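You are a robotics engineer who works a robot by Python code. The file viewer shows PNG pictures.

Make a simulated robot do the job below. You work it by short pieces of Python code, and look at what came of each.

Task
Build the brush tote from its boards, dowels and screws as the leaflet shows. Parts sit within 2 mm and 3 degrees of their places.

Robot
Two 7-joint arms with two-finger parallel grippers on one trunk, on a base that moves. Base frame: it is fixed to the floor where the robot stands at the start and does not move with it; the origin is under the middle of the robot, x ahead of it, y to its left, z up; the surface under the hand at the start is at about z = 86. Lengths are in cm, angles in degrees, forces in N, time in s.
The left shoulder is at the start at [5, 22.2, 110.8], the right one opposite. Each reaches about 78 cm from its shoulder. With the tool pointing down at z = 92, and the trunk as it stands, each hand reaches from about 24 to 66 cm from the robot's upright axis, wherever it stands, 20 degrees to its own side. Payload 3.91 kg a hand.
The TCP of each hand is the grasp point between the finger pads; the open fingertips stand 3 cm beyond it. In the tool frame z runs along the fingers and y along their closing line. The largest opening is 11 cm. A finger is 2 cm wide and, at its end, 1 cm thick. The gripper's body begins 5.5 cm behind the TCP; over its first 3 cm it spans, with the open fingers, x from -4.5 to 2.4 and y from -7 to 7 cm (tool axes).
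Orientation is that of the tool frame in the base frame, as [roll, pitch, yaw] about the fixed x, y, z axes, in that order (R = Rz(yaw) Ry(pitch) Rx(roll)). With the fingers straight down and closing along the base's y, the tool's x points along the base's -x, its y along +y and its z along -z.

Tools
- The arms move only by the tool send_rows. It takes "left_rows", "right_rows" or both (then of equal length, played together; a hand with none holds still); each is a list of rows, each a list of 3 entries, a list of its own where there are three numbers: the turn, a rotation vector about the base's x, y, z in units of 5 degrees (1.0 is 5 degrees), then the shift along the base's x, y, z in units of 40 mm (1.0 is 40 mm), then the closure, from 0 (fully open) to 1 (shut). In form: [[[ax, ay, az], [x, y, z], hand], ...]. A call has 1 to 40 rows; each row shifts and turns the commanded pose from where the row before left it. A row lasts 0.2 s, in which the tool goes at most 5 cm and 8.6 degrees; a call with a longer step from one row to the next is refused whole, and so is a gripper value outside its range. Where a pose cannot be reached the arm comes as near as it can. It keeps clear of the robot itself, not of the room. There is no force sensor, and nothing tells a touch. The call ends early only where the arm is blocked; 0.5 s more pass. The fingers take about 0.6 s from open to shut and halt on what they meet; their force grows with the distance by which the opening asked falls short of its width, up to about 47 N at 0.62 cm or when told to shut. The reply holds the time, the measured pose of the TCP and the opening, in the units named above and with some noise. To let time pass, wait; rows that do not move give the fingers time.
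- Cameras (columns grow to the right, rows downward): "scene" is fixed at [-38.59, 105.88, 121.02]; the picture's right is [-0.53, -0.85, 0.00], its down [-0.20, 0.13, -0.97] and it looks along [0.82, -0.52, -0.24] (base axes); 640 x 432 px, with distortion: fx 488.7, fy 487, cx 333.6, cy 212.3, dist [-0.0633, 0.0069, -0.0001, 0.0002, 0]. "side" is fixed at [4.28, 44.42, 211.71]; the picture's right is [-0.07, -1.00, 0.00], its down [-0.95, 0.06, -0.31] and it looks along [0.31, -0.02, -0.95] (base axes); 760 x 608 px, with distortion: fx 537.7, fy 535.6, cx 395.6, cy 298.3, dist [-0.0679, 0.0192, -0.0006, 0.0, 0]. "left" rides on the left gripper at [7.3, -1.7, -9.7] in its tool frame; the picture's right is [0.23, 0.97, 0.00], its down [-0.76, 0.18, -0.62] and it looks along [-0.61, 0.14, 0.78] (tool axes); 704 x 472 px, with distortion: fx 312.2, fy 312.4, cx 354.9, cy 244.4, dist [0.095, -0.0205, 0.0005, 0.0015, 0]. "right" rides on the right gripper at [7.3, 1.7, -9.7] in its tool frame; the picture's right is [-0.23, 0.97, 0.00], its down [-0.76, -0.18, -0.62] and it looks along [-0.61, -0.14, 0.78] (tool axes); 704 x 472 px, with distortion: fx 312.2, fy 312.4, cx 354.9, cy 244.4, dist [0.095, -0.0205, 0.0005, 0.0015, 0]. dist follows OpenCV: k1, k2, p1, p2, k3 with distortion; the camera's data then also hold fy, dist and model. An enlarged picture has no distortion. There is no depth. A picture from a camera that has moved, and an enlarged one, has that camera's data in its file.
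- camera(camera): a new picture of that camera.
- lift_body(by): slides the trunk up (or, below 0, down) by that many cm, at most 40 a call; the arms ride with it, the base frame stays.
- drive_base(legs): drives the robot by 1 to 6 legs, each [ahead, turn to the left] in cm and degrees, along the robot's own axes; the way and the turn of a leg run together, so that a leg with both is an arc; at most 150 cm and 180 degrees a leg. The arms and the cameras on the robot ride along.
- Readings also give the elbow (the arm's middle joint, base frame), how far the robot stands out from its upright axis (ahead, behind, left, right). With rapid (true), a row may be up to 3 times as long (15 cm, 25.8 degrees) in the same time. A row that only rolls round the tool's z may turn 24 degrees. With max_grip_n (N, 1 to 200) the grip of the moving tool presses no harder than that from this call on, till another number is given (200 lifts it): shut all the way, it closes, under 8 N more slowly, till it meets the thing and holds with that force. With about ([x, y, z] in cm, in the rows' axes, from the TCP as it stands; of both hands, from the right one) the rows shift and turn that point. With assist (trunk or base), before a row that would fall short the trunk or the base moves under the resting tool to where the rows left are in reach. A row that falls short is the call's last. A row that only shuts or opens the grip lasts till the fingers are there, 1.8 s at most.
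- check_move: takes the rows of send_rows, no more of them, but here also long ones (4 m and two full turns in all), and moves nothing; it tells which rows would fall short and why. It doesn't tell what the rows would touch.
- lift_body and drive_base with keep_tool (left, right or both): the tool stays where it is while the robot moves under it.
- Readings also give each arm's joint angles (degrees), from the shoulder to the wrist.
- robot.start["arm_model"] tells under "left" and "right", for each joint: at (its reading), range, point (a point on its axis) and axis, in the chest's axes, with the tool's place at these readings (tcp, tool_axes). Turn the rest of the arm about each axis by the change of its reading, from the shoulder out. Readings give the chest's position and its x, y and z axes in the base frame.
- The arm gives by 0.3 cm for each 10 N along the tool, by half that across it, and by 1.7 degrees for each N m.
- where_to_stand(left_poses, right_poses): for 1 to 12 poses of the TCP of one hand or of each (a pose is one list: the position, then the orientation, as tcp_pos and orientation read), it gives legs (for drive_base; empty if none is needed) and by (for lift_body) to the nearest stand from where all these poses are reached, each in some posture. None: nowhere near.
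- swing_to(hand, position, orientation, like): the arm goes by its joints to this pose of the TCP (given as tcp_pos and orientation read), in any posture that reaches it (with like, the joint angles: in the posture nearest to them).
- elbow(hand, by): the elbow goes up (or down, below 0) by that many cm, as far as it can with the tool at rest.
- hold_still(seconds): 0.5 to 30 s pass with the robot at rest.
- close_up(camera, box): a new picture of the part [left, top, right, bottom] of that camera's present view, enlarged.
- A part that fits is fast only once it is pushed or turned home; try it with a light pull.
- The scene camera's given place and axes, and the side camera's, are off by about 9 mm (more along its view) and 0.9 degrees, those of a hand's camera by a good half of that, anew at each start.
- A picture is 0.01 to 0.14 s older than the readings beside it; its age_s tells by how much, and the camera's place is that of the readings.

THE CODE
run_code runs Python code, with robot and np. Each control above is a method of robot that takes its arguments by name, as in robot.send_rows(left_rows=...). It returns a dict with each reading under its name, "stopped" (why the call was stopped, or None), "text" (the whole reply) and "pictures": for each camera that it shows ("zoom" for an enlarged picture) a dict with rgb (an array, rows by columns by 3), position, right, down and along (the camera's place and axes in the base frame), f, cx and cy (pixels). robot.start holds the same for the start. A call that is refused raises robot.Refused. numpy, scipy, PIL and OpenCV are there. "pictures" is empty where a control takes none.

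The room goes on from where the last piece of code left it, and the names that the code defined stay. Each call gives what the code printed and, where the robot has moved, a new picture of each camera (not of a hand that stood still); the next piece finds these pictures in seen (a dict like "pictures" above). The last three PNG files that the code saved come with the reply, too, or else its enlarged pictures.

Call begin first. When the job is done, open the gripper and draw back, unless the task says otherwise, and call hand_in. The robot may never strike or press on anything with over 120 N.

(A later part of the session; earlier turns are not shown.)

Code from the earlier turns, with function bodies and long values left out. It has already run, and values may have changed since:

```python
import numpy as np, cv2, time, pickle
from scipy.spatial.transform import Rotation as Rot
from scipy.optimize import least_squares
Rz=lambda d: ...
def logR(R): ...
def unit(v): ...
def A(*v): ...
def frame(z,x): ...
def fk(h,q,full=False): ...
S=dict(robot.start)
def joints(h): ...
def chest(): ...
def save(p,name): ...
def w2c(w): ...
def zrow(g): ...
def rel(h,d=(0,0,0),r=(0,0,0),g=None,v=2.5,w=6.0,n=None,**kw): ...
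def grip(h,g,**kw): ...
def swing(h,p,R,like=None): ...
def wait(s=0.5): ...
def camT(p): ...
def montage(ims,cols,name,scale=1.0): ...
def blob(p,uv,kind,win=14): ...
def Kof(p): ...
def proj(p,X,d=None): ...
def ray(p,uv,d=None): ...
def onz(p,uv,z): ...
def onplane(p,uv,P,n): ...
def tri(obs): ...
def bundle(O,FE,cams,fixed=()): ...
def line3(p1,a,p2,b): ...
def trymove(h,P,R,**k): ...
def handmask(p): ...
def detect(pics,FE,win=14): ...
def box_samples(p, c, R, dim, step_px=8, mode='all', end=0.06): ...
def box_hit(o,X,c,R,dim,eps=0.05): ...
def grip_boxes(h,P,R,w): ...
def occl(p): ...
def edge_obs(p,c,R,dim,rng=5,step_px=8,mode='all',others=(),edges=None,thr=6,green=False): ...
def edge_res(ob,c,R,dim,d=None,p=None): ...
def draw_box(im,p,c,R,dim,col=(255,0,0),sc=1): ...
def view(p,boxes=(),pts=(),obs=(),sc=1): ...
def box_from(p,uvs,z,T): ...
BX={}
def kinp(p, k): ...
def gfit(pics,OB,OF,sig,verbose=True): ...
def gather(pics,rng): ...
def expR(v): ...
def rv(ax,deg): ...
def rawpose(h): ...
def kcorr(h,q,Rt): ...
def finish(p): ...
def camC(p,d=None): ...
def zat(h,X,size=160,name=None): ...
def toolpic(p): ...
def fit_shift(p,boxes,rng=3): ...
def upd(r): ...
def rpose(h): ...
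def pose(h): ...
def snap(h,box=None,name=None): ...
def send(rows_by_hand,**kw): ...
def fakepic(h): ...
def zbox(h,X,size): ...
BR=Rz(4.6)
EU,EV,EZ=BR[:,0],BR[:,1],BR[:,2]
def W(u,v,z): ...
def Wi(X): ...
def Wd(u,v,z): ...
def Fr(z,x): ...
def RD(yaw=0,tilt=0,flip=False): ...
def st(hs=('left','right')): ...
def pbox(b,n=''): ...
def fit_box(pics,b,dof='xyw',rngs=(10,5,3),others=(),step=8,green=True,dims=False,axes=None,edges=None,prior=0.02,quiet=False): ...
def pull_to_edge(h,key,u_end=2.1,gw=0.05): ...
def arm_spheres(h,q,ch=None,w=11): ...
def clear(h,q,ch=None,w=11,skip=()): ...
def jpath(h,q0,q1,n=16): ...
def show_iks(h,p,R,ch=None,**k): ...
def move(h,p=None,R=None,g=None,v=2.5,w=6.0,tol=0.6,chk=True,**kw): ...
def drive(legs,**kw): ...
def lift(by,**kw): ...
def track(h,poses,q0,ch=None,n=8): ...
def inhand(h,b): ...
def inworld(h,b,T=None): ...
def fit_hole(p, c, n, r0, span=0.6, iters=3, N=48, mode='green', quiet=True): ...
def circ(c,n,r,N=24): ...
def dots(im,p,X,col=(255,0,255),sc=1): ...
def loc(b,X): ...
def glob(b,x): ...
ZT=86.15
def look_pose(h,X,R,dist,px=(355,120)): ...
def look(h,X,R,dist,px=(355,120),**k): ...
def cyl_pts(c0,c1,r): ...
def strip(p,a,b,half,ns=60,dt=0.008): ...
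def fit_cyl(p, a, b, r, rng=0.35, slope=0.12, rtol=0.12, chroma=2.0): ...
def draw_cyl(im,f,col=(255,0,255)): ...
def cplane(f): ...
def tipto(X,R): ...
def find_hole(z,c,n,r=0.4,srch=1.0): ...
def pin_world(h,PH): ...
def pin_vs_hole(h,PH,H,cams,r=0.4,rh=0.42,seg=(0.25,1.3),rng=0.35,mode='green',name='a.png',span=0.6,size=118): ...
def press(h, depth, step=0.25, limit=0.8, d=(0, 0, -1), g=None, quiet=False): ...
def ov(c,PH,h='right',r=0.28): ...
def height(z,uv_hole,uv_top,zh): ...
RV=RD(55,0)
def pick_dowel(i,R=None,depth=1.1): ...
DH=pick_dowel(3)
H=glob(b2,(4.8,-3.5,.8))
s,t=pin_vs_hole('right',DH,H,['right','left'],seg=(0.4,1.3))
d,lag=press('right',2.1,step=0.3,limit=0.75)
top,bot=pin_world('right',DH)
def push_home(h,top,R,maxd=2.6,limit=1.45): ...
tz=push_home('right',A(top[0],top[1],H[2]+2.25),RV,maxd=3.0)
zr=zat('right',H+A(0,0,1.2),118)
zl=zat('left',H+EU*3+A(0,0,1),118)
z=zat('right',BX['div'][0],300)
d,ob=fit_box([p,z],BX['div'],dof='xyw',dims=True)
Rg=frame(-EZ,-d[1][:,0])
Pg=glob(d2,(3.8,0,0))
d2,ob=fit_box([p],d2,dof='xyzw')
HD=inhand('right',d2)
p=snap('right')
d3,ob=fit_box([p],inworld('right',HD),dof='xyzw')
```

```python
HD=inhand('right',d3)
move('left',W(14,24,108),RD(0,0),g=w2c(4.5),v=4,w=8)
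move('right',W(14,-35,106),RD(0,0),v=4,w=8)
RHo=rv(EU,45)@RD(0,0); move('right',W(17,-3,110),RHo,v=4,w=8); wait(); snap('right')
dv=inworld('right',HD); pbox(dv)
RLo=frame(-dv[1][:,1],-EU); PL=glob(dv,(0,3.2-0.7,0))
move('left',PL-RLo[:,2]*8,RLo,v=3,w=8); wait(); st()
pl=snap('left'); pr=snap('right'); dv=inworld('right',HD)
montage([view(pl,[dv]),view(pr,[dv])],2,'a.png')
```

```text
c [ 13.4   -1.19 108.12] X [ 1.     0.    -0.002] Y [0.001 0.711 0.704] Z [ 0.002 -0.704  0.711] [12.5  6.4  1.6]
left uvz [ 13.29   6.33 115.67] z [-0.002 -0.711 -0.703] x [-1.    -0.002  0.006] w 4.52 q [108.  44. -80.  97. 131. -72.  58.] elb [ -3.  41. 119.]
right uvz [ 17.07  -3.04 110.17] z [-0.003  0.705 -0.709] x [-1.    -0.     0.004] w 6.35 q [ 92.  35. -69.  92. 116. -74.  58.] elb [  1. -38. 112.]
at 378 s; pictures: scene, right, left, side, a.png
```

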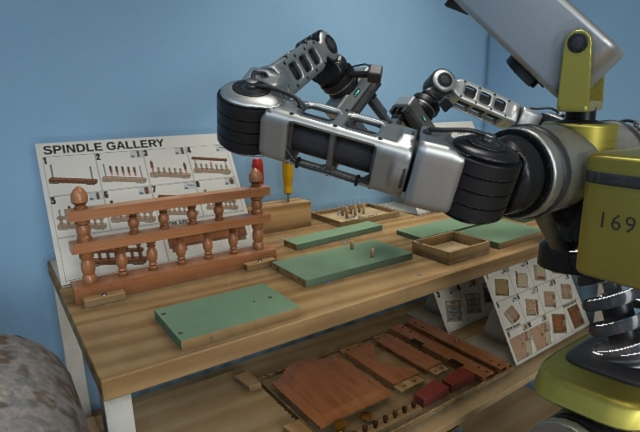

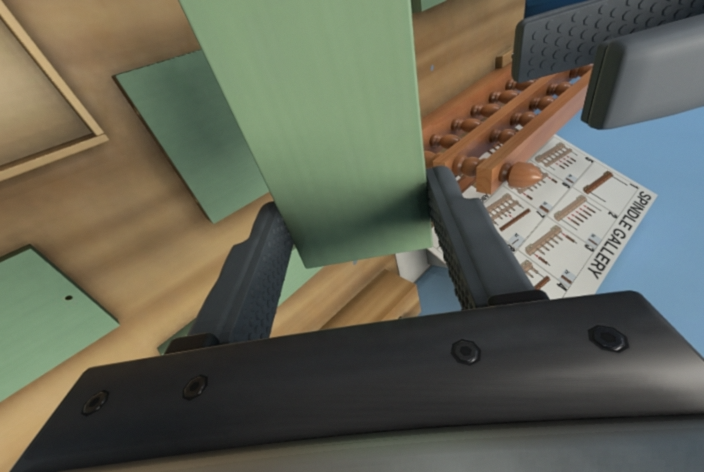

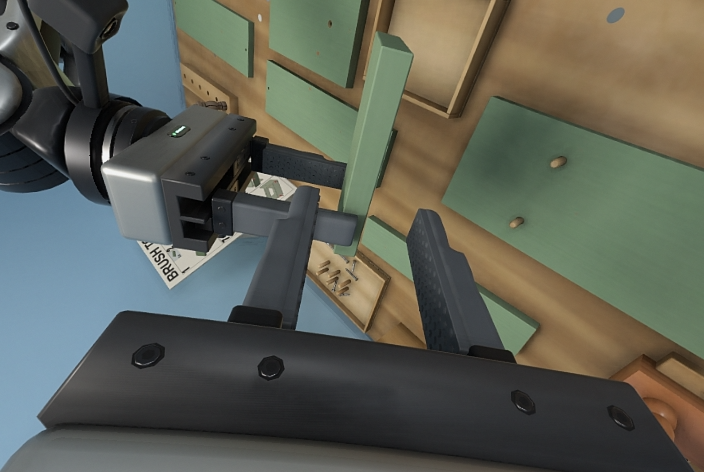

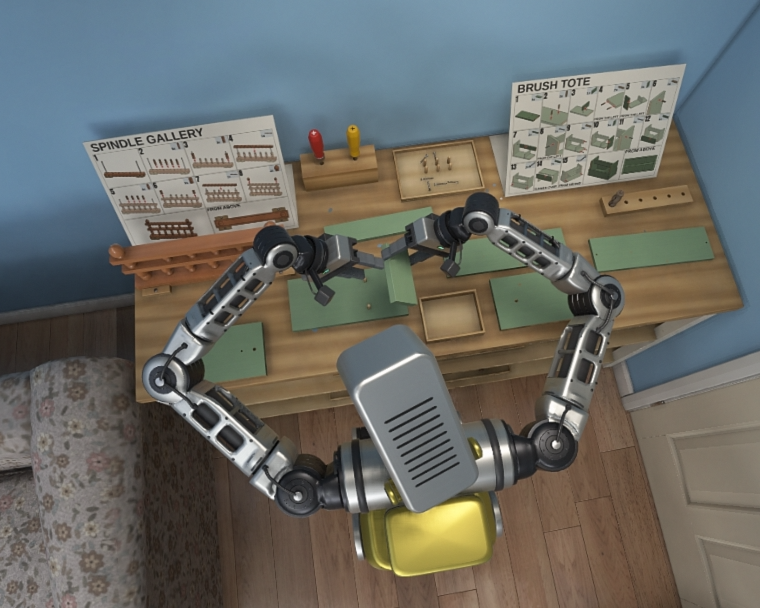

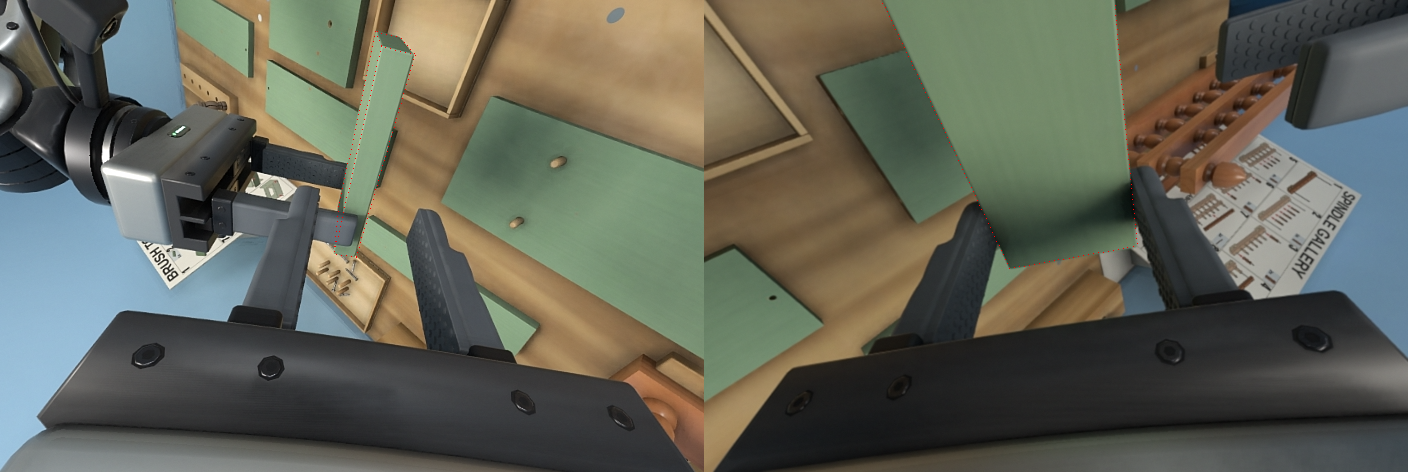

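```python
dl,ob=fit_box([pl],dv,dof='xyz',green=False,rngs=(4,3)); print(dl[0]-dv[0])
if np.linalg.norm(dl[0]-dv[0])>0.4: dl=dv
PL=glob(dl,(0,3.2-0.7,0))
move('left',PL,RLo,v=1.5); grip('left',w2c(2.2)); print(grip('left',1.0)); snap('left'); HDl=inhand('left',dl)
grip('right',w2c(8)); rel('right',-pose('right')[1][:,2]*8,v=2)
move('right',W(14,-22,108),RD(60,10),g=0,v=3,w=8)
bs=[W(17.6,10.4,ZT+0.8),Rz(4.6-90),A(28,13,1.6)]
RL=RD(0,0)
move('left',W(17.6,5.6,102),RL,v=3,w=8); wait(); st()
pl=snap('left'); dl=inworld('left',HDl); print(HDl); save(view(pl,[dl,bs]),'a.png')
```

```text
fit n=78 med 0.96 px, inl 0.54
[-0.004 -0.121 -0.064]
1.52
left uvz [ 17.42   5.5  102.02] z [-0.004 -0.001 -1.   ] x [-1.     0.004  0.004] w 1.52 q [ 112.   19. -102.   84.  112.  -88.   62.] elb [  3.  30. 121.]
right uvz [ 14.15 -22.08 107.89] z [ 0.083  0.154 -0.985] x [-0.489 -0.855 -0.175] w 11.01 q [  98.   52.  -69.  101.  102. -105.   -7.] elb [ -5. -44. 114.]
[array([ 0.094, -0.125,  2.466]), array([[-1.   , -0.001, -0.002],
       [ 0.002, -0.004, -1.   ],
       [ 0.001, -1.   ,  0.004]]), array([12.5,  6.4,  1.6])]
at 388 s; pictures: scene, right, left, side, a.png
```

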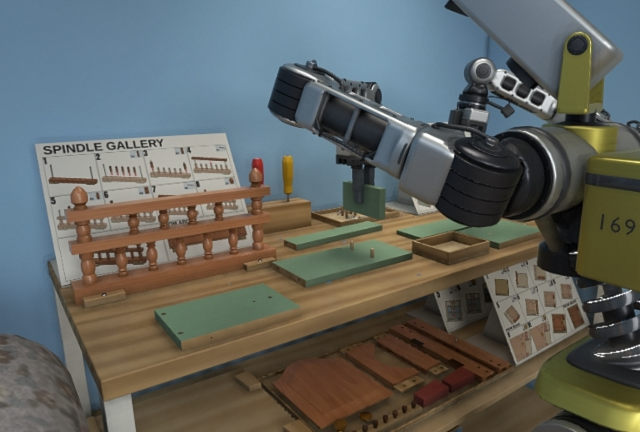

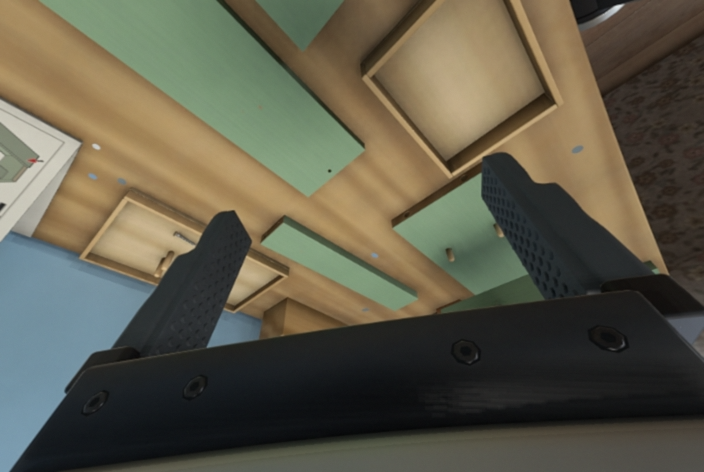

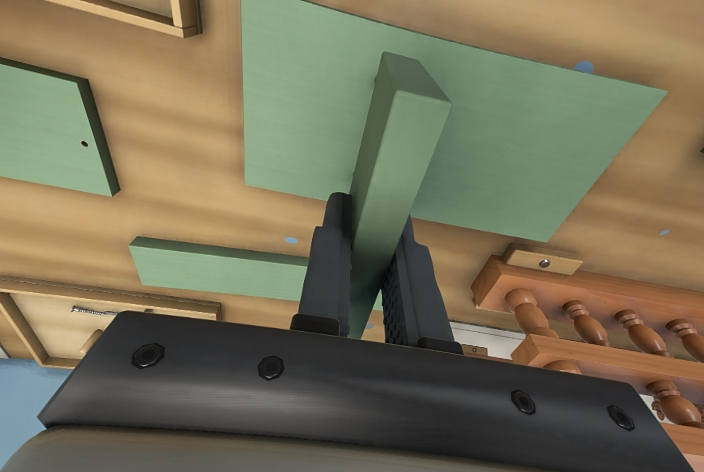

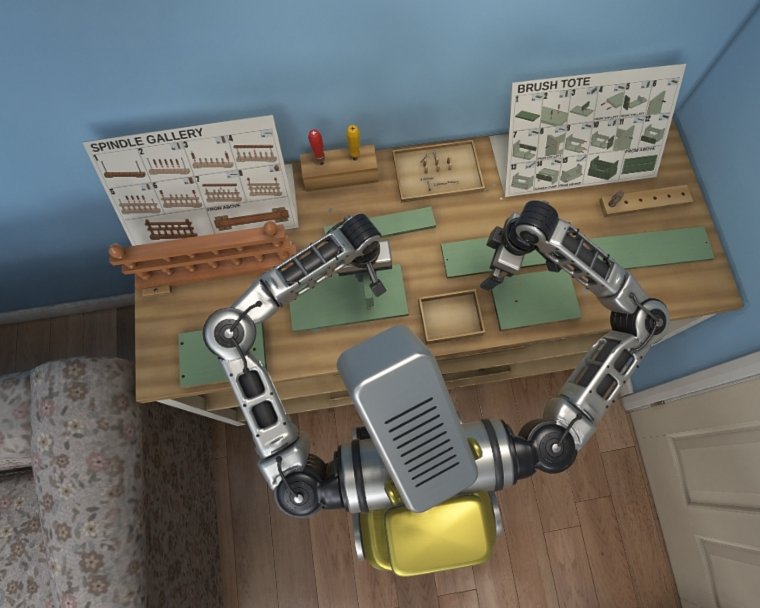

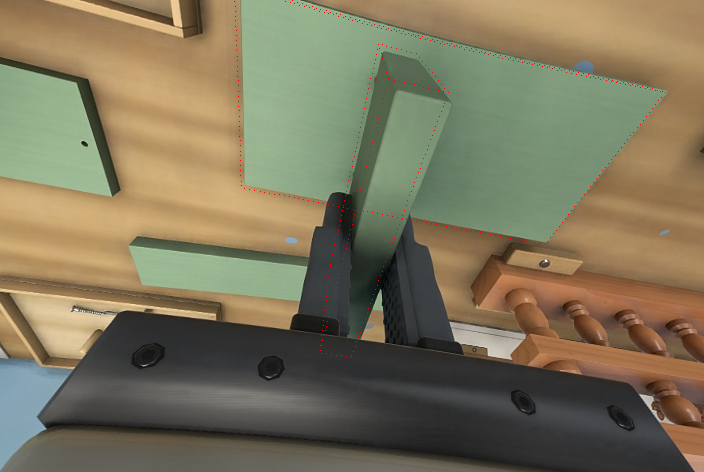

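```python
lib13 = r'''
I3=np.eye(3)
def obj_boxes(ob,T=None):
    c,R=T or ob['T']; return [[c+R@b[0],R@b[1],np.array(b[2],float)] for b in ob['boxes']]
def obj_pins(ob,T=None):
    c,R=T or ob['T']; return [(c+R@a,c+R@b,r) for a,b,r in ob.get('pins',[])]
def obj_holes(ob,T=None):
    c,R=T or ob['T']; return [(c+R@a,R@n,r,m) for a,n,r,m in ob.get('holes',[])]
def hidden(p,X,boxes):
    X=np.array(X,float).reshape(-1,3); m=np.zeros(len(X),bool)
    for B in list(boxes)+occl(p):
        if not np.all(abs(B[1].T@(p['o']-B[0]))<np.array(B[2])/2): m|=box_hit(p['o'],X,*B)
    uv=proj(p,X); H,W_=p['rgb'].shape[:2]
    return m|(uv[:,0]<8)|(uv[:,0]>W_-8)|(uv[:,1]<8)|(uv[:,1]>H-8)|((X-p['o'])@p['R'][:,2]<1)
def jfit(groups,objs,rngs=(0.35,0.15,0.08),step=10,camsig=(0.12,0.15),name=None,extra=(),scale=1.0):
    # groups: lists of pictures that share one camera pose; objs: dicts with T, boxes, pins, holes, sig (6 priors: cm, deg)
    T0=[o['T'] for o in objs]; x=np.zeros(6*len(objs)+6*len(groups)); sig=np.concatenate([o['sig'] for o in objs]+[[camsig[0]]*3+[camsig[1]]*3]*len(groups))
    def un(x):
        Ts=[(T0[i][0]+x[6*i:6*i+3],expR(x[6*i+3:6*i+6])@T0[i][1]) for i in range(len(objs))]; Q=[]
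        for j,g in enumerate(groups):
            y=x[6*(len(objs)+j):][:6]; dR=expR(y[3:]); Q.append([dict(p,o=p['o']+y[:3],R=dR@p['R']) for p in g])
        return Ts,Q
    for rng in rngs:
        Ts,Q=un(x); AB=[obj_boxes(o,T) for o,T in zip(objs,Ts)]; flat=[b for L in AB for b in L]+list(extra); EO=[];PO=[];HO=[]
        for j,g in enumerate(Q):
            for k,p in enumerate(g):
                for i,o in enumerate(objs):
                    for bi,b in enumerate(AB[i]):
                        pc=p['f']/max(8,np.linalg.norm(b[0]-p['o']))
                        ob=edge_obs(p,*b,rng=max(2,int(round(rng*pc))),step_px=step,others=[q for q in flat if q is not b],thr=4)
                        if ob is not None: EO.append((j,k,i,bi,ob,pc))
                    for pi,(a,b,r) in enumerate(obj_pins(o,Ts[i])):
                        pc=p['f']/np.linalg.norm(a-p['o'])
                        if pc*r<7: continue
                        L=np.linspace(a,b,12); n=unit(np.cross(b-a,a-p['o'])); vis=~(hidden(p,L+n*r*1.3,flat)|hidden(p,L-n*r*1.3,flat))
                        if vis.sum()<5: continue
                        f=fit_cyl(p,L[vis][0],L[vis][-1],r,rng=min(rng,0.3),slope=0.05,rtol=0.07)
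                        if f['score']>2: PO.append((j,k,i,pi,(np.flatnonzero(vis)[[0,-1]]/11).mean(),proj(p,[f['a'],f['b']]),pc,f))
                    for hi,(c,n,r,md) in enumerate(obj_holes(o,Ts[i])):
                        pc=p['f']/np.linalg.norm(c-p['o'])
                        if pc*r<6 or unit(p['o']-c)@n<0.15 or hidden(p,circ(c+n*0.06,n,r*1.2,8),flat).any(): continue
                        f=fit_hole(p,c,n,r,mode=md)
                        if f is not None and f[3]>0.6 and abs(f[1]-r)<0.07: HO.append((j,k,i,hi,proj(p,f[0])[0],pc,f,n))
        def res(x):
            Ts,Q=un(x); AB=[obj_boxes(o,T) for o,T in zip(objs,Ts)]; r=[]
            for j,k,i,bi,ob,pc in EO: r.append(edge_res(ob,*AB[i][bi],p=Q[j][k])/pc/0.03)
            for j,k,i,pi,t,uv,pc,f in PO:
                a,b,_=obj_pins(objs[i],Ts[i])[pi]; m=proj(Q[j][k],a+t*(b-a))[0]; d=unit(uv[1]-uv[0]); r.append(np.ones(12)*((m-uv[0])@A(-d[1],d[0]))/pc/0.02)
            for j,k,i,hi,uv,pc,f,n in HO: r.append(np.tile((proj(Q[j][k],obj_holes(objs[i],Ts[i])[hi][0])[0]-uv)/pc/0.02,12))
            r=np.concatenate(r); return np.r_[np.sign(r)*np.sqrt(np.log1p(r*r)),2*x/sig]
        z=least_squares(res,x,max_nfev=12,x_scale=sig); x=z.x
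    Ts,Q=un(x); e=np.sqrt(np.expm1(z.fun[:-len(x)]**2))*0.03
    print('  jfit edges %d pins %d holes %d med %.3f inl %.2f'%(sum(len(o[4]['U']) for o in EO),len(PO),len(HO),np.median(e),(e<0.06).mean()))
    if name:
        ims=[]; flat=[b for o,T in zip(objs,Ts) for b in obj_boxes(o,T)]
        for j,g in enumerate(Q):
            for k,p in enumerate(g):
                im=np.asarray(p['rgb']).astype(np.uint8).copy()
                for b in flat:
                    S_=box_samples(p,*b,5,end=0)
                    if S_:
                        X=b[0]+(np.array([s[1] for s in S_])*b[2]/2)@b[1].T; dots(im,p,X[~hidden(p,X,[q for q in flat if q is not b])],(255,0,0))
                for o in PO:
                    if o[:2]==(j,k): draw_cyl(im,o[7])
                for o in HO:
                    if o[:2]==(j,k): dots(im,p,circ(o[6][0],o[7],o[6][1],30),(255,255,0))
                ims.append(im)
        montage(ims,2,name,scale)
    return Ts,Q
def Tmul(a,b): return (a[0]+a[1]@b[0],a[1]@b[1])
def Tinv(a): return (-a[1].T@a[0],a[1].T)
def ortho(R): return Rot.from_matrix(R).as_matrix()
def apply_fix(h,Tnow,Tgoal,**k):
    # shift and turn the hand so that the held thing goes from Tnow to Tgoal
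    P,R=pose(h); dR=Tgoal[1]@Tnow[1].T; P2=Tgoal[0]+dR@(P-Tnow[0]); print('  fix',(BR.T@(Tgoal[0]-Tnow[0])).round(3),'turn',(BR.T@logR(dR)).round(2))
    return rel(h,P2-P,logR(dR),**k)
ONTABLE=A(.5,.5,.15,.2,.2,2); HELD=A(.4,.4,.4,2,2,2)
'''
open('lib13.py','w').write(lib13); exec(lib13)
M_BASE=(A(0,0,0),I3,(28,13,1.6)); M_DIV=(A(4.8,0,4.0),I3,(1.6,12.5,6.4))
bs,ob=fit_box([pl],bs,dof='xyw',others=[dl]); pbox(bs)
oB=dict(T=(bs[0],bs[1]),boxes=[M_BASE],pins=[(A(4.8,y,1.0),A(4.8,y,2.45),0.4) for y in(-3.5,3.5)],sig=ONTABLE)
HDl[0][1]=0; HDl[1]=np.round(HDl[1])
# divider as an object with tote axes, origin at its centre
Rrel=np.array([[0,0,1],[1,0,0],[0,1,0.]]).T   # tote axes in the divider box frame
dl=inworld('left',HDl); Rd=np.stack([np.cross(dl[1][:,0],dl[1][:,1]),dl[1][:,0],dl[1][:,1]],1)
if Rd[:,1]@EU<0: Rd=Rd@Rz(180)
HDT=Tmul(Tinv(pose('left')),(dl[0],Rd))
goal=Tmul(oB['T'],(A(4.8,0,4.0+1.9+1.2),I3)); apply_fix('left',Tmul(pose('left'),HDT),goal,v=2)
C=glob(bs,(4.8,0,4.5))
p1=look('right',C,RD(90,40),27,px=(355,165)); st(); g1=[zat('right',C,250)]
p2=look('right',C,RD(40,40),29,px=(355,165)); st('right'); g2=[zat('right',C,250)]
oD=dict(T=Tmul(pose('left'),HDT),boxes=[(A(0,0,0),I3,(1.6,12.5,6.4))],sig=HELD)
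Ts,Q=jfit([[p1]+g1,[p2]+g2],[oB,oD],name='a.png')
rl=Tmul(Tinv(Ts[0]),Ts[1]); print(rl[0],logR(rl[1]))
```

```text
fit n=156 med 0.22 px, inl 0.85
 c [17.42 10.64 86.95] X [-0.004 -1.     0.   ] Y [ 1.    -0.004  0.   ] Z [0. 0. 1.] [28.  13.   1.6]
  fix [ 0.05   0.35  -5.451] turn [ 0.16 -0.16 -0.1 ]
left uvz [17.69  5.86 96.59] z [ 0.003  0.006 -1.   ] x [-1.     0.    -0.003] w 1.52 q [ 107.   20. -106.   87.  107.  -81.   64.] elb [  3.  31. 120.]
right uvz [ 16.42  -6.08 100.64] z [ 0.007  0.645 -0.764] x [ 0.003 -0.764 -0.645] w 11.01 q [ 76.  40. -64.  99. 103. -75. -34.] elb [ -1. -40. 106.]
right uvz [  6.15  -2.53 101.3 ] z [ 0.488  0.41  -0.771] x [-0.593 -0.493 -0.637] w 11.01 q [ 84.  36. -71. 138.  63. -84.  60.] elb [  1. -38. 109.]
  jfit edges 671 pins 4 holes 0 med 0.014 inl 0.93
[4.766 0.327 7.433] [ 0.085  1.333 -0.244]
at 394 s; pictures: scene, right, left, side, a.png
```

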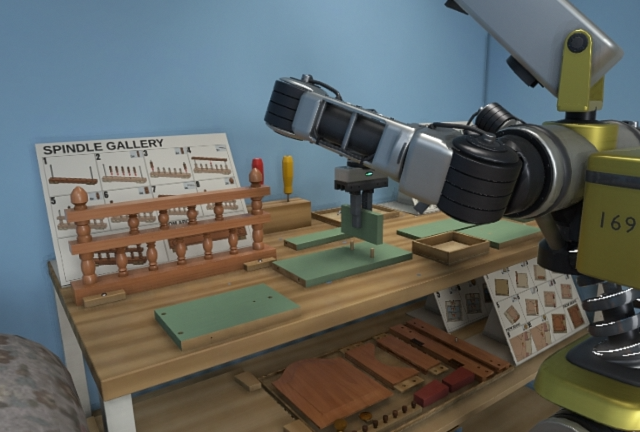

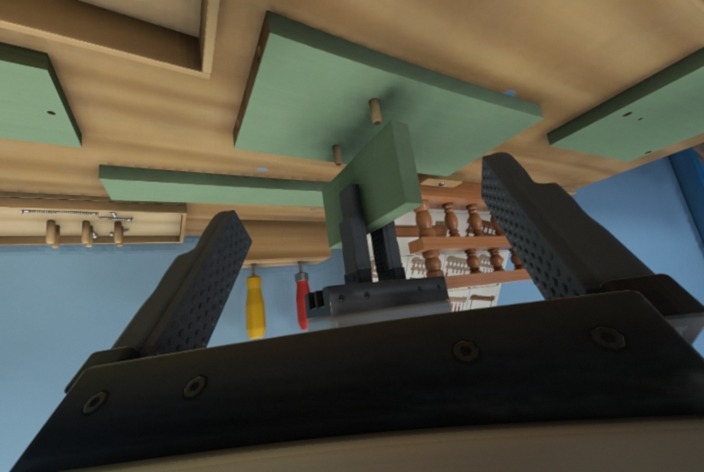

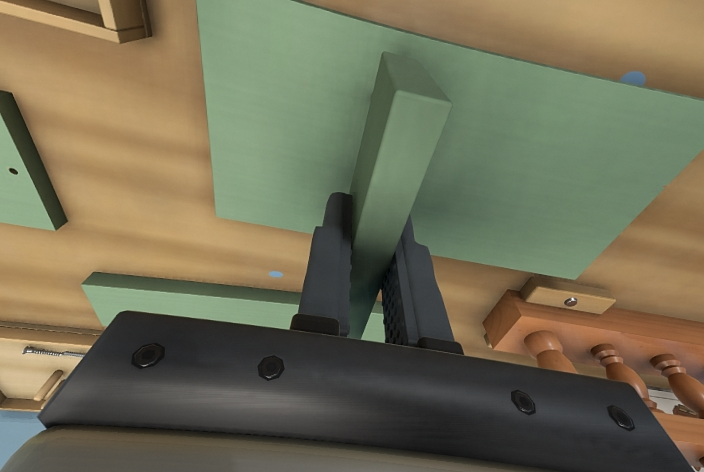

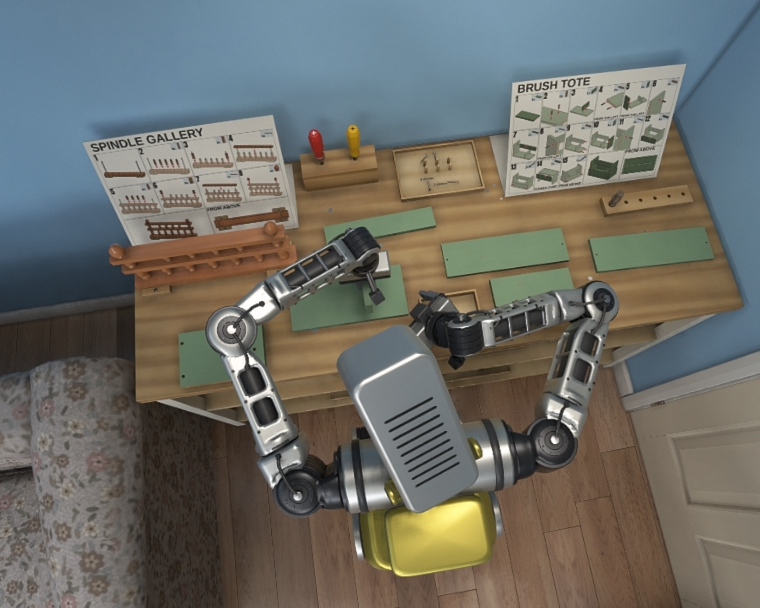

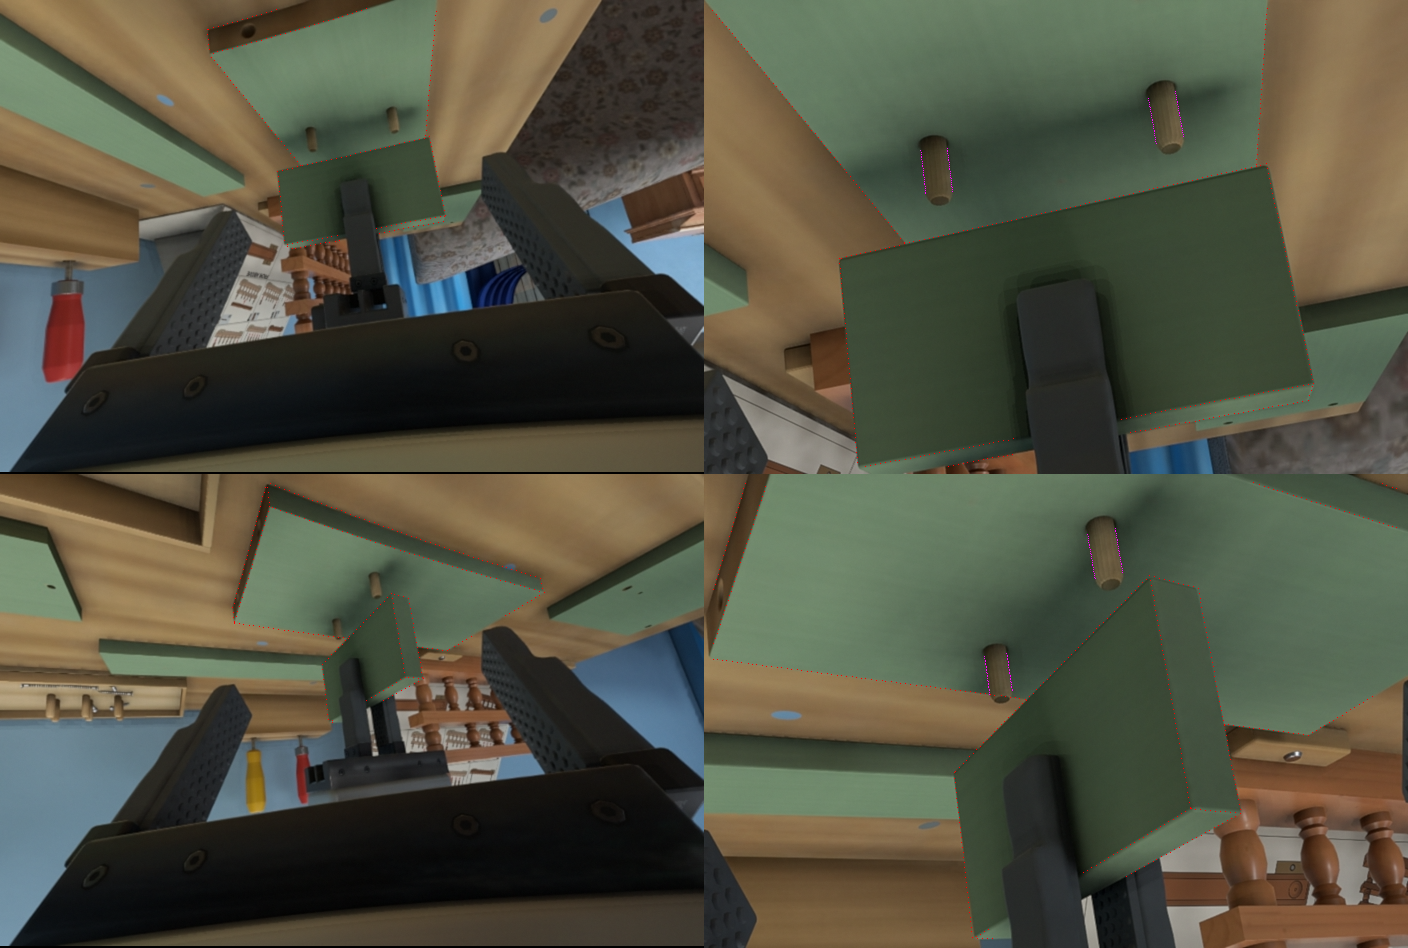

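```python
oB['T']=Ts[0]; HDT=Tmul(Tinv(pose('left')),Ts[1])
goal=Tmul(Ts[0],(A(4.8,0,4.0+1.9+0.5),I3)); apply_fix('left',Ts[1],goal,v=0.6); wait()
def views(h,C,size=250): return [snap(h),zat(h,C,size)]
C=glob(bs,(4.8,0,4.0)); g2=views('right',C); gl=[snap('left')]
look('right',C,RD(85,40),27,px=(355,165)); g1=views('right',C)
oD['T']=Tmul(pose('left'),HDT)
for gs in([g1,g2],[g1,g2,gl]):
    Ts,Q=jfit(gs,[oB,oD],rngs=(0.2,0.08),name='a.png',scale=0.8)
    rl=Tmul(Tinv(Ts[0]),Ts[1]); print(rl[0],logR(rl[1]),'hole line at',rl[0]+rl[1]@A(0,0,-3.2))
```

```text
fix [-0.324 -0.029 -1.034] turn [-1.33  0.09  0.24]
  jfit edges 668 pins 4 holes 0 med 0.015 inl 0.90
[ 4.881 -0.042  6.396] [-0.141 -0.004  0.187] hole line at [ 4.881 -0.05   3.196]
  jfit edges 861 pins 4 holes 0 med 0.013 inl 0.92
[ 4.864 -0.039  6.389] [-0.044 -0.564  0.245] hole line at [ 4.896 -0.042  3.19 ]
at 398 s; pictures: scene, right, left, side, a.png
```

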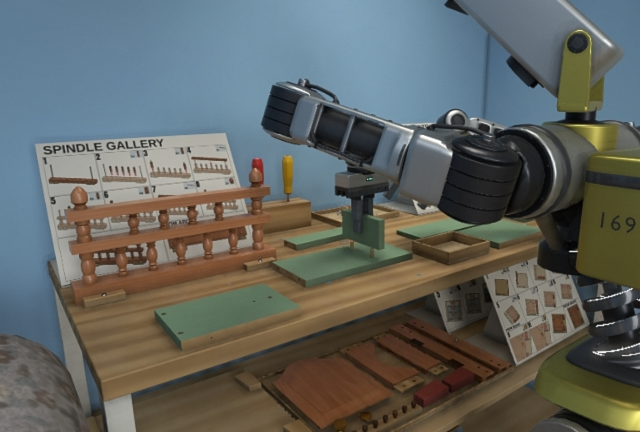

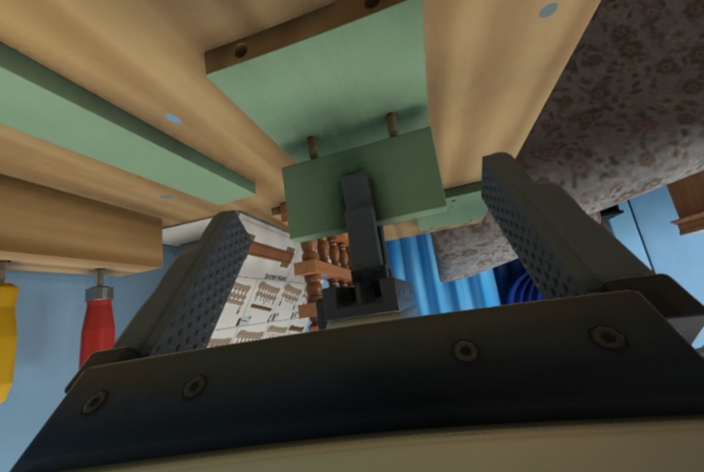

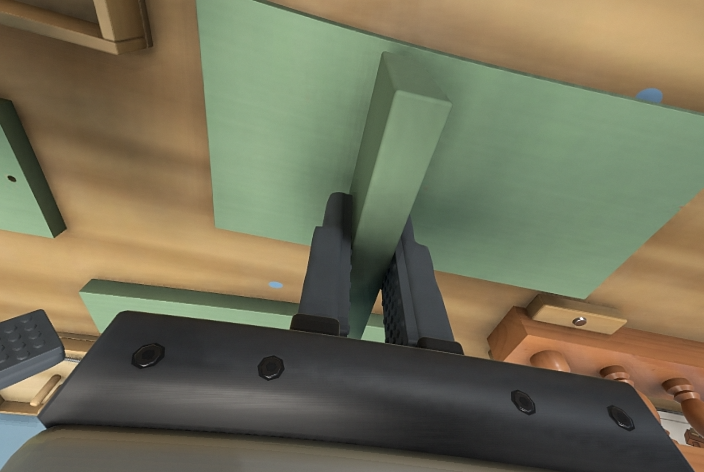

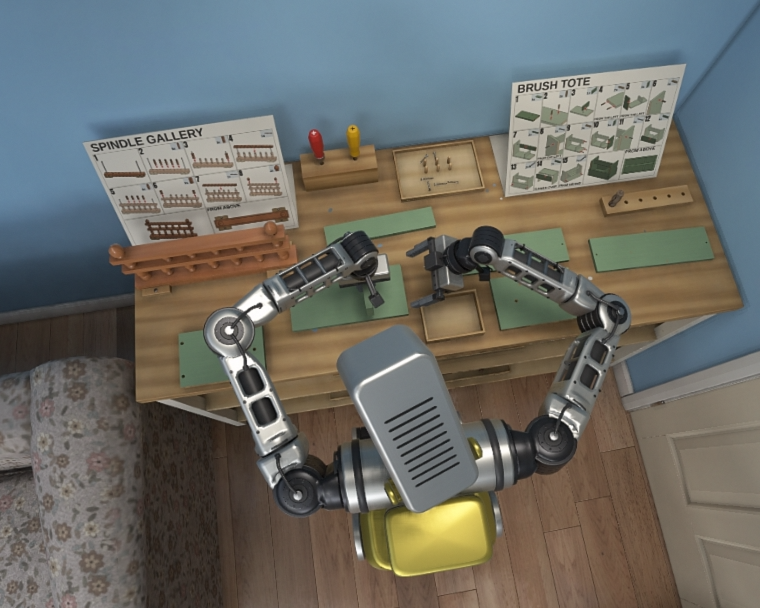

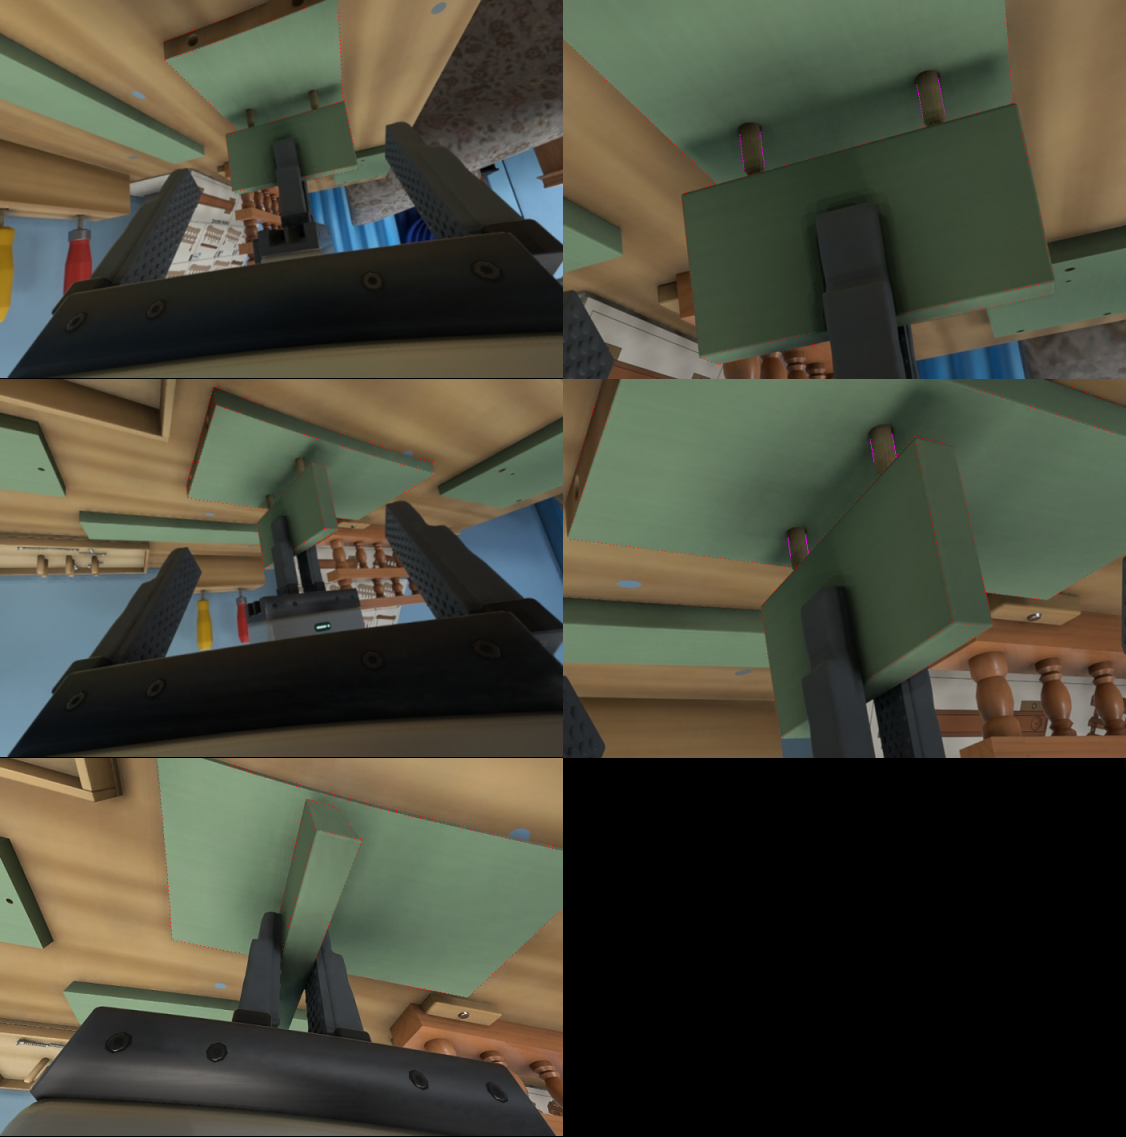

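```python
goal=Tmul(Ts[0],(A(4.8,0,4.0+1.9+0.3),I3)); apply_fix('left',Ts[1],goal,v=0.6); oB['T']=Ts[0]
z0=pose('left')[0][2]
d,lag=press('left',3.6,step=0.3,limit=1.2)
print('went',z0-pose('left')[0][2]); st('left')
save(zat('right',C,250),'a.png')
```

```text
fix [ 0.04   0.064 -0.189] turn [ 0.56 -0.05 -0.24]
press (sent,lag): [(0.3, -0.03), (0.6, 0.07), (0.9, 0.49), (1.2, 0.64), (1.5, 0.83), (1.8, 1.0), (2.1, 1.13), (2.4, 1.35)] side [0.   0.22 0.  ]
went 1.0498132739743227
left uvz [17.42  6.03 94.3 ] z [ 0.007 -0.005 -1.   ] x [-1.     0.    -0.007] w 1.52 q [ 105.   20. -107.   88.  105.  -79.   64.] elb [  3.  31. 118.]
at 402 s; pictures: scene, left, side, a.png
```

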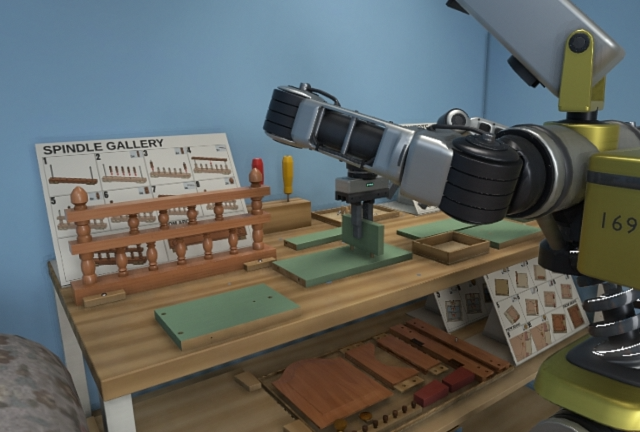

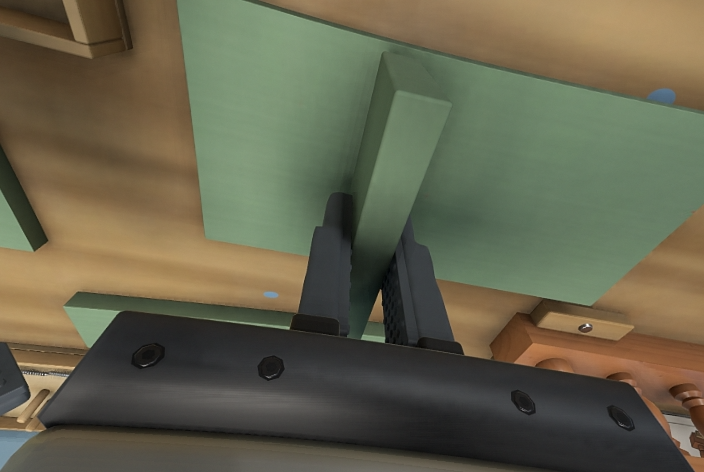

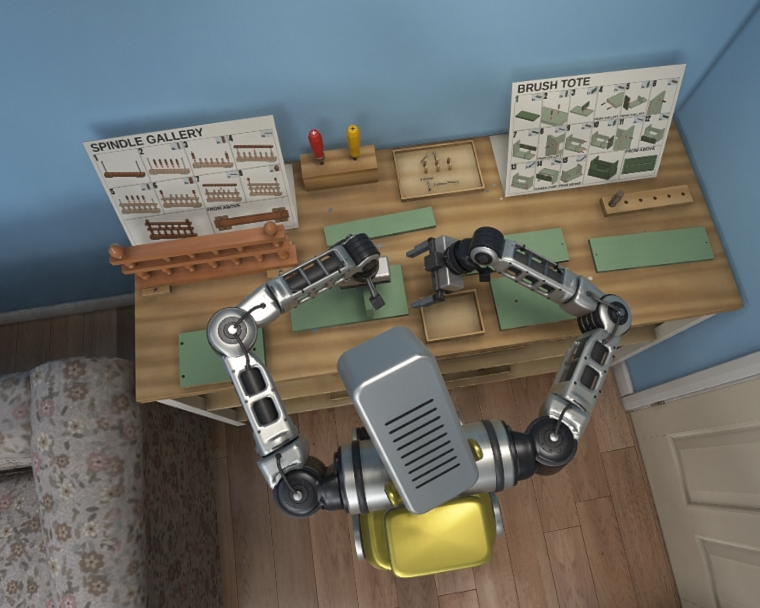

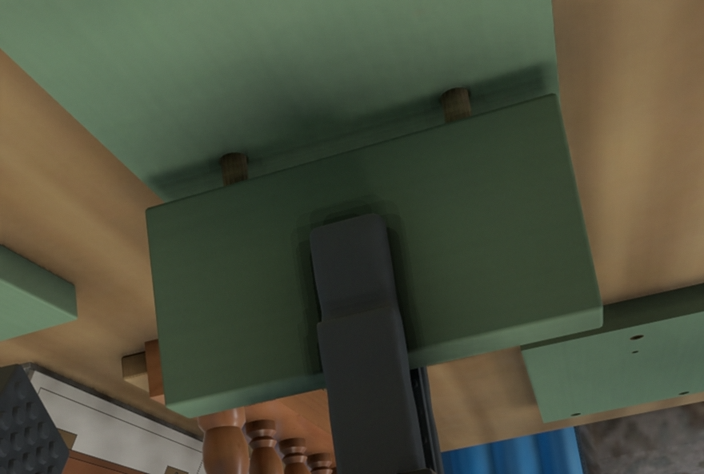

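```python
rel('left',(0,0,lag),v=0.5); grip('left',w2c(3.2)); P=pose('left')[0]
rel('left',(0,0,5),v=1.5)
g1=views('right',C); oD['T']=Tmul(oB['T'],(A(4.8,0,5.15),I3)); Ts,Q=jfit([g1],[oB,oD],rngs=(0.3,0.1),name='a.png')
rl=Tmul(Tinv(Ts[0]),Ts[1]); print(rl[0],logR(rl[1])); gap=rl[0][2]-4.0
grip('left',1.0)
top=A(P[0],P[1],P[2]+0.7-0.1)
move('left',tipto(top+A(0,0,0.6),RL),RL,v=0.8); z0=pose('left')[0][2]
d,lag=press('left',4.0,step=0.3,limit=2.2); print('went',z0-pose('left')[0][2])
g1=views('right',C); oD['T']=Tmul(oB['T'],(A(4.8,0,4.0+gap-(z0-pose('left')[0][2]-0.6)),I3)); Ts,Q=jfit([g1],[oB,oD],rngs=(0.3,0.1),name='b.png')
rl=Tmul(Tinv(Ts[0]),Ts[1]); print(rl[0],logR(rl[1]))
```

```text
jfit edges 303 pins 1 holes 0 med 0.010 inl 0.91
[ 4.83  -0.004  5.219] [ 0.185  1.444 -0.811]
press (sent,lag): [(0.3, 0.17), (0.6, 0.47), (0.9, 0.77), (1.2, 1.06), (1.5, 1.36), (1.8, 1.49), (2.1, 1.81), (2.4, 1.99), (2.7, 2.19), (3.0, 2.33)] side [-0.02 -0.06  0.  ]
went 0.6699708654979446
  jfit edges 244 pins 0 holes 0 med 0.014 inl 0.92
[ 5.148 -0.009  5.21 ] [-0.241 -6.82   0.009]
at 412 s; pictures: scene, left, side, a.png, b.png
```

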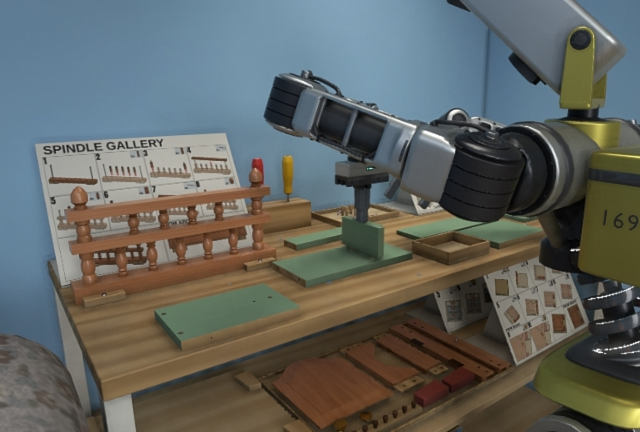

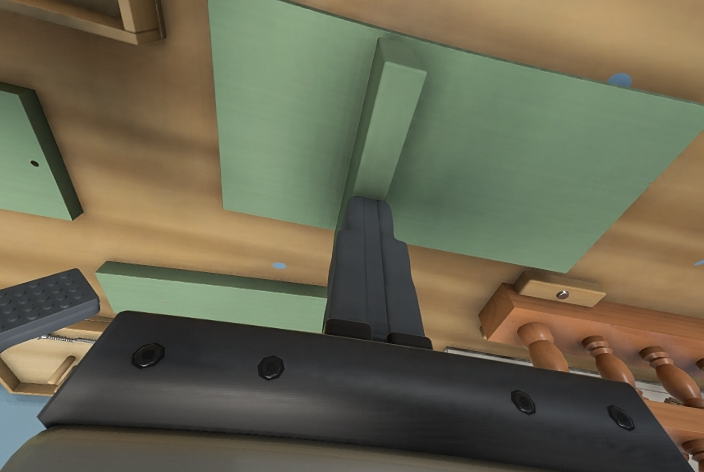

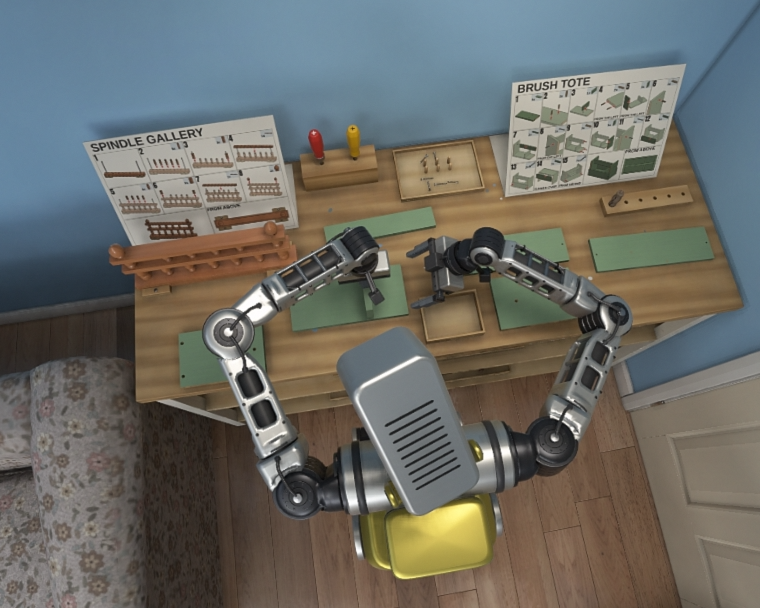

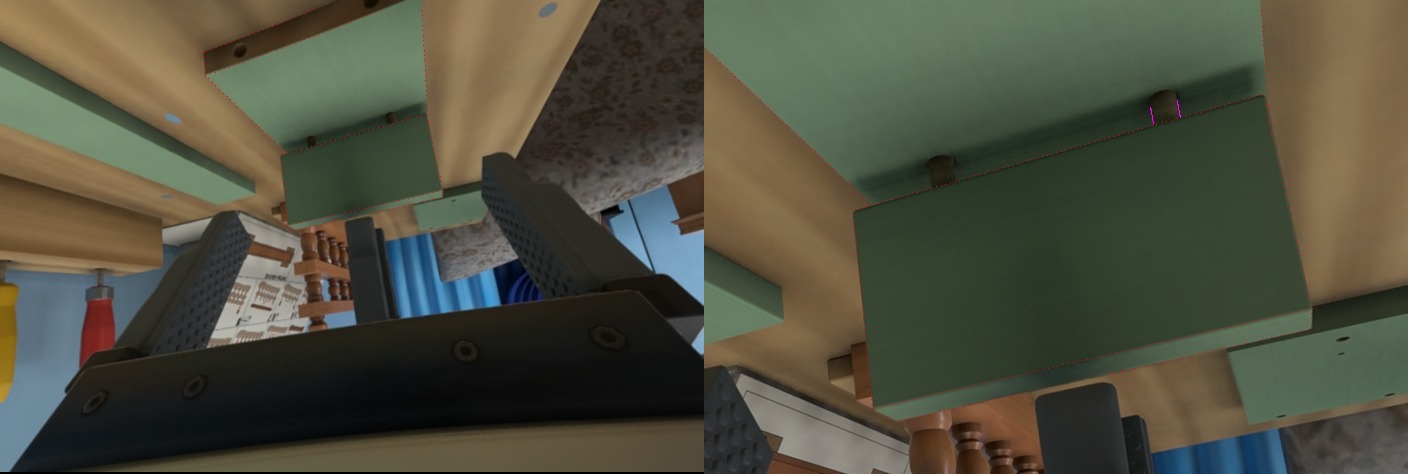

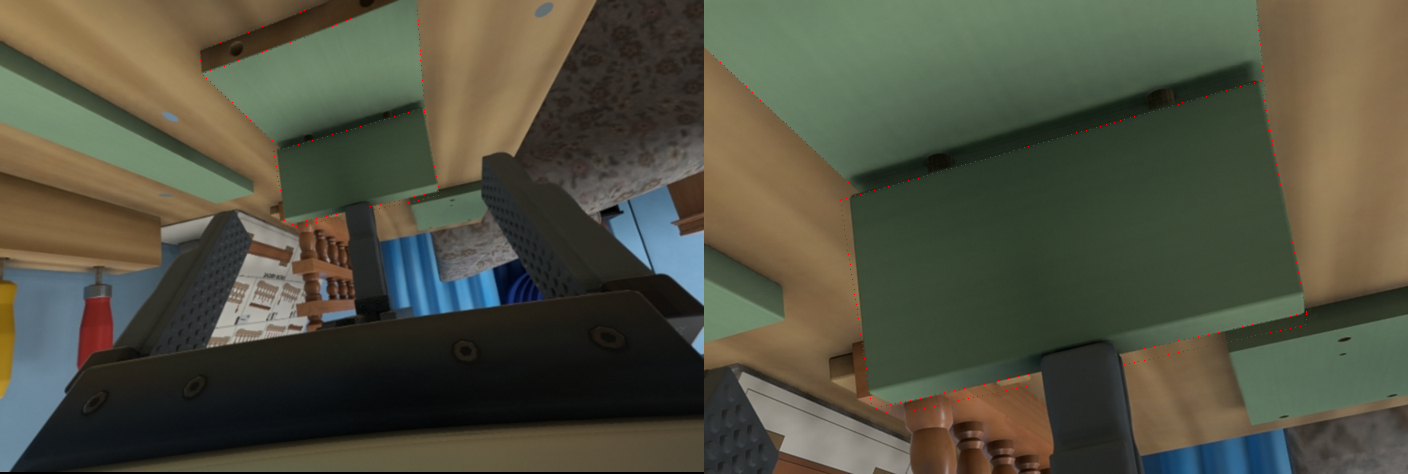

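```python
def info(): print(Wi(pose('left')[0]).round(2),Wi(pose('right')[0]).round(2),'chest',Wi(chest()[0]).round(2),np.array(S['chest axes'])[2],'q',joints('left'),'fk',Wi(chest()[0]+np.array(S['chest axes']).T@fk('left',joints('left'))[0]).round(2))
info()
wait(3); info()
for i in range(5):
    rel('left',(0,0,0.6),n=1); info()
def meas_div(gap,name='b.png'):
    g1=views('right',C); oD['T']=Tmul(oB['T'],(A(4.8,0,4.0+gap),I3)); oD['sig']=A(.05,.05,.4,1,1,1); Ts,Q=jfit([g1],[oB,oD],rngs=(0.3,0.1),name=name)
    rl=Tmul(Tinv(Ts[0]),Ts[1]); print(rl[0],logR(rl[1])); return rl[0][2]-4
gap=meas_div(0.65)
```

```text
[17.33  5.97 97.77] [ 15.05  -6.13 100.26] chest [-29.62   0.08 111.4 ] [-0.004 -0.     1.   ] q [ 107.9   20.6 -105.    87.5  107.2  -82.2   63.7] fk [17.3   5.88 97.72]
[17.33  5.97 97.77] [ 15.03  -6.22 100.4 ] chest [-29.61   0.07 111.39] [-0.004 -0.     1.   ] q [ 107.9   20.6 -105.    87.5  107.2  -82.2   63.7] fk [17.31  5.88 97.7 ]
[17.34  5.96 97.77] [ 15.14  -6.33 100.24] chest [-29.53   0.04 111.36] [-0.003 -0.     1.   ] q [ 108.    20.6 -104.9   87.5  107.3  -82.4   63.8] fk [17.33  5.84 97.74]
[17.35  5.96 97.77] [ 15.29  -6.19 100.28] chest [-29.35   0.07 111.34] [-0.002 -0.     1.   ] q [ 108.    20.6 -104.8   87.6  107.3  -82.6   63.9] fk [17.42  5.88 97.71]
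[17.35  5.96 97.77] [ 15.41  -6.32 100.19] chest [-29.36   0.15 111.34] [-0.001 -0.     1.   ] q [ 108.    20.7 -104.7   87.7  107.3  -82.7   64. ] fk [17.36  5.98 97.71]
[17.36  5.98 97.82] [ 15.48  -6.34 100.2 ] chest [-29.32   0.07 111.36] [0. 0. 1.] q [ 108.    20.7 -104.6   87.8  107.4  -82.9   64. ] fk [17.28  5.9  97.73]
[17.47  5.99 98.42] [ 15.47  -6.31 100.21] chest [-29.33   0.08 111.39] [0. 0. 1.] q [ 108.5   20.8 -104.1   87.5  107.7  -83.5   63.8] fk [17.39  5.94 98.44]
  jfit edges 297 pins 0 holes 0 med 0.014 inl 0.94
[4.748 0.001 4.763] [ 0.283  1.762 -1.323]
at 417 s; pictures: scene, left, side, b.png
```

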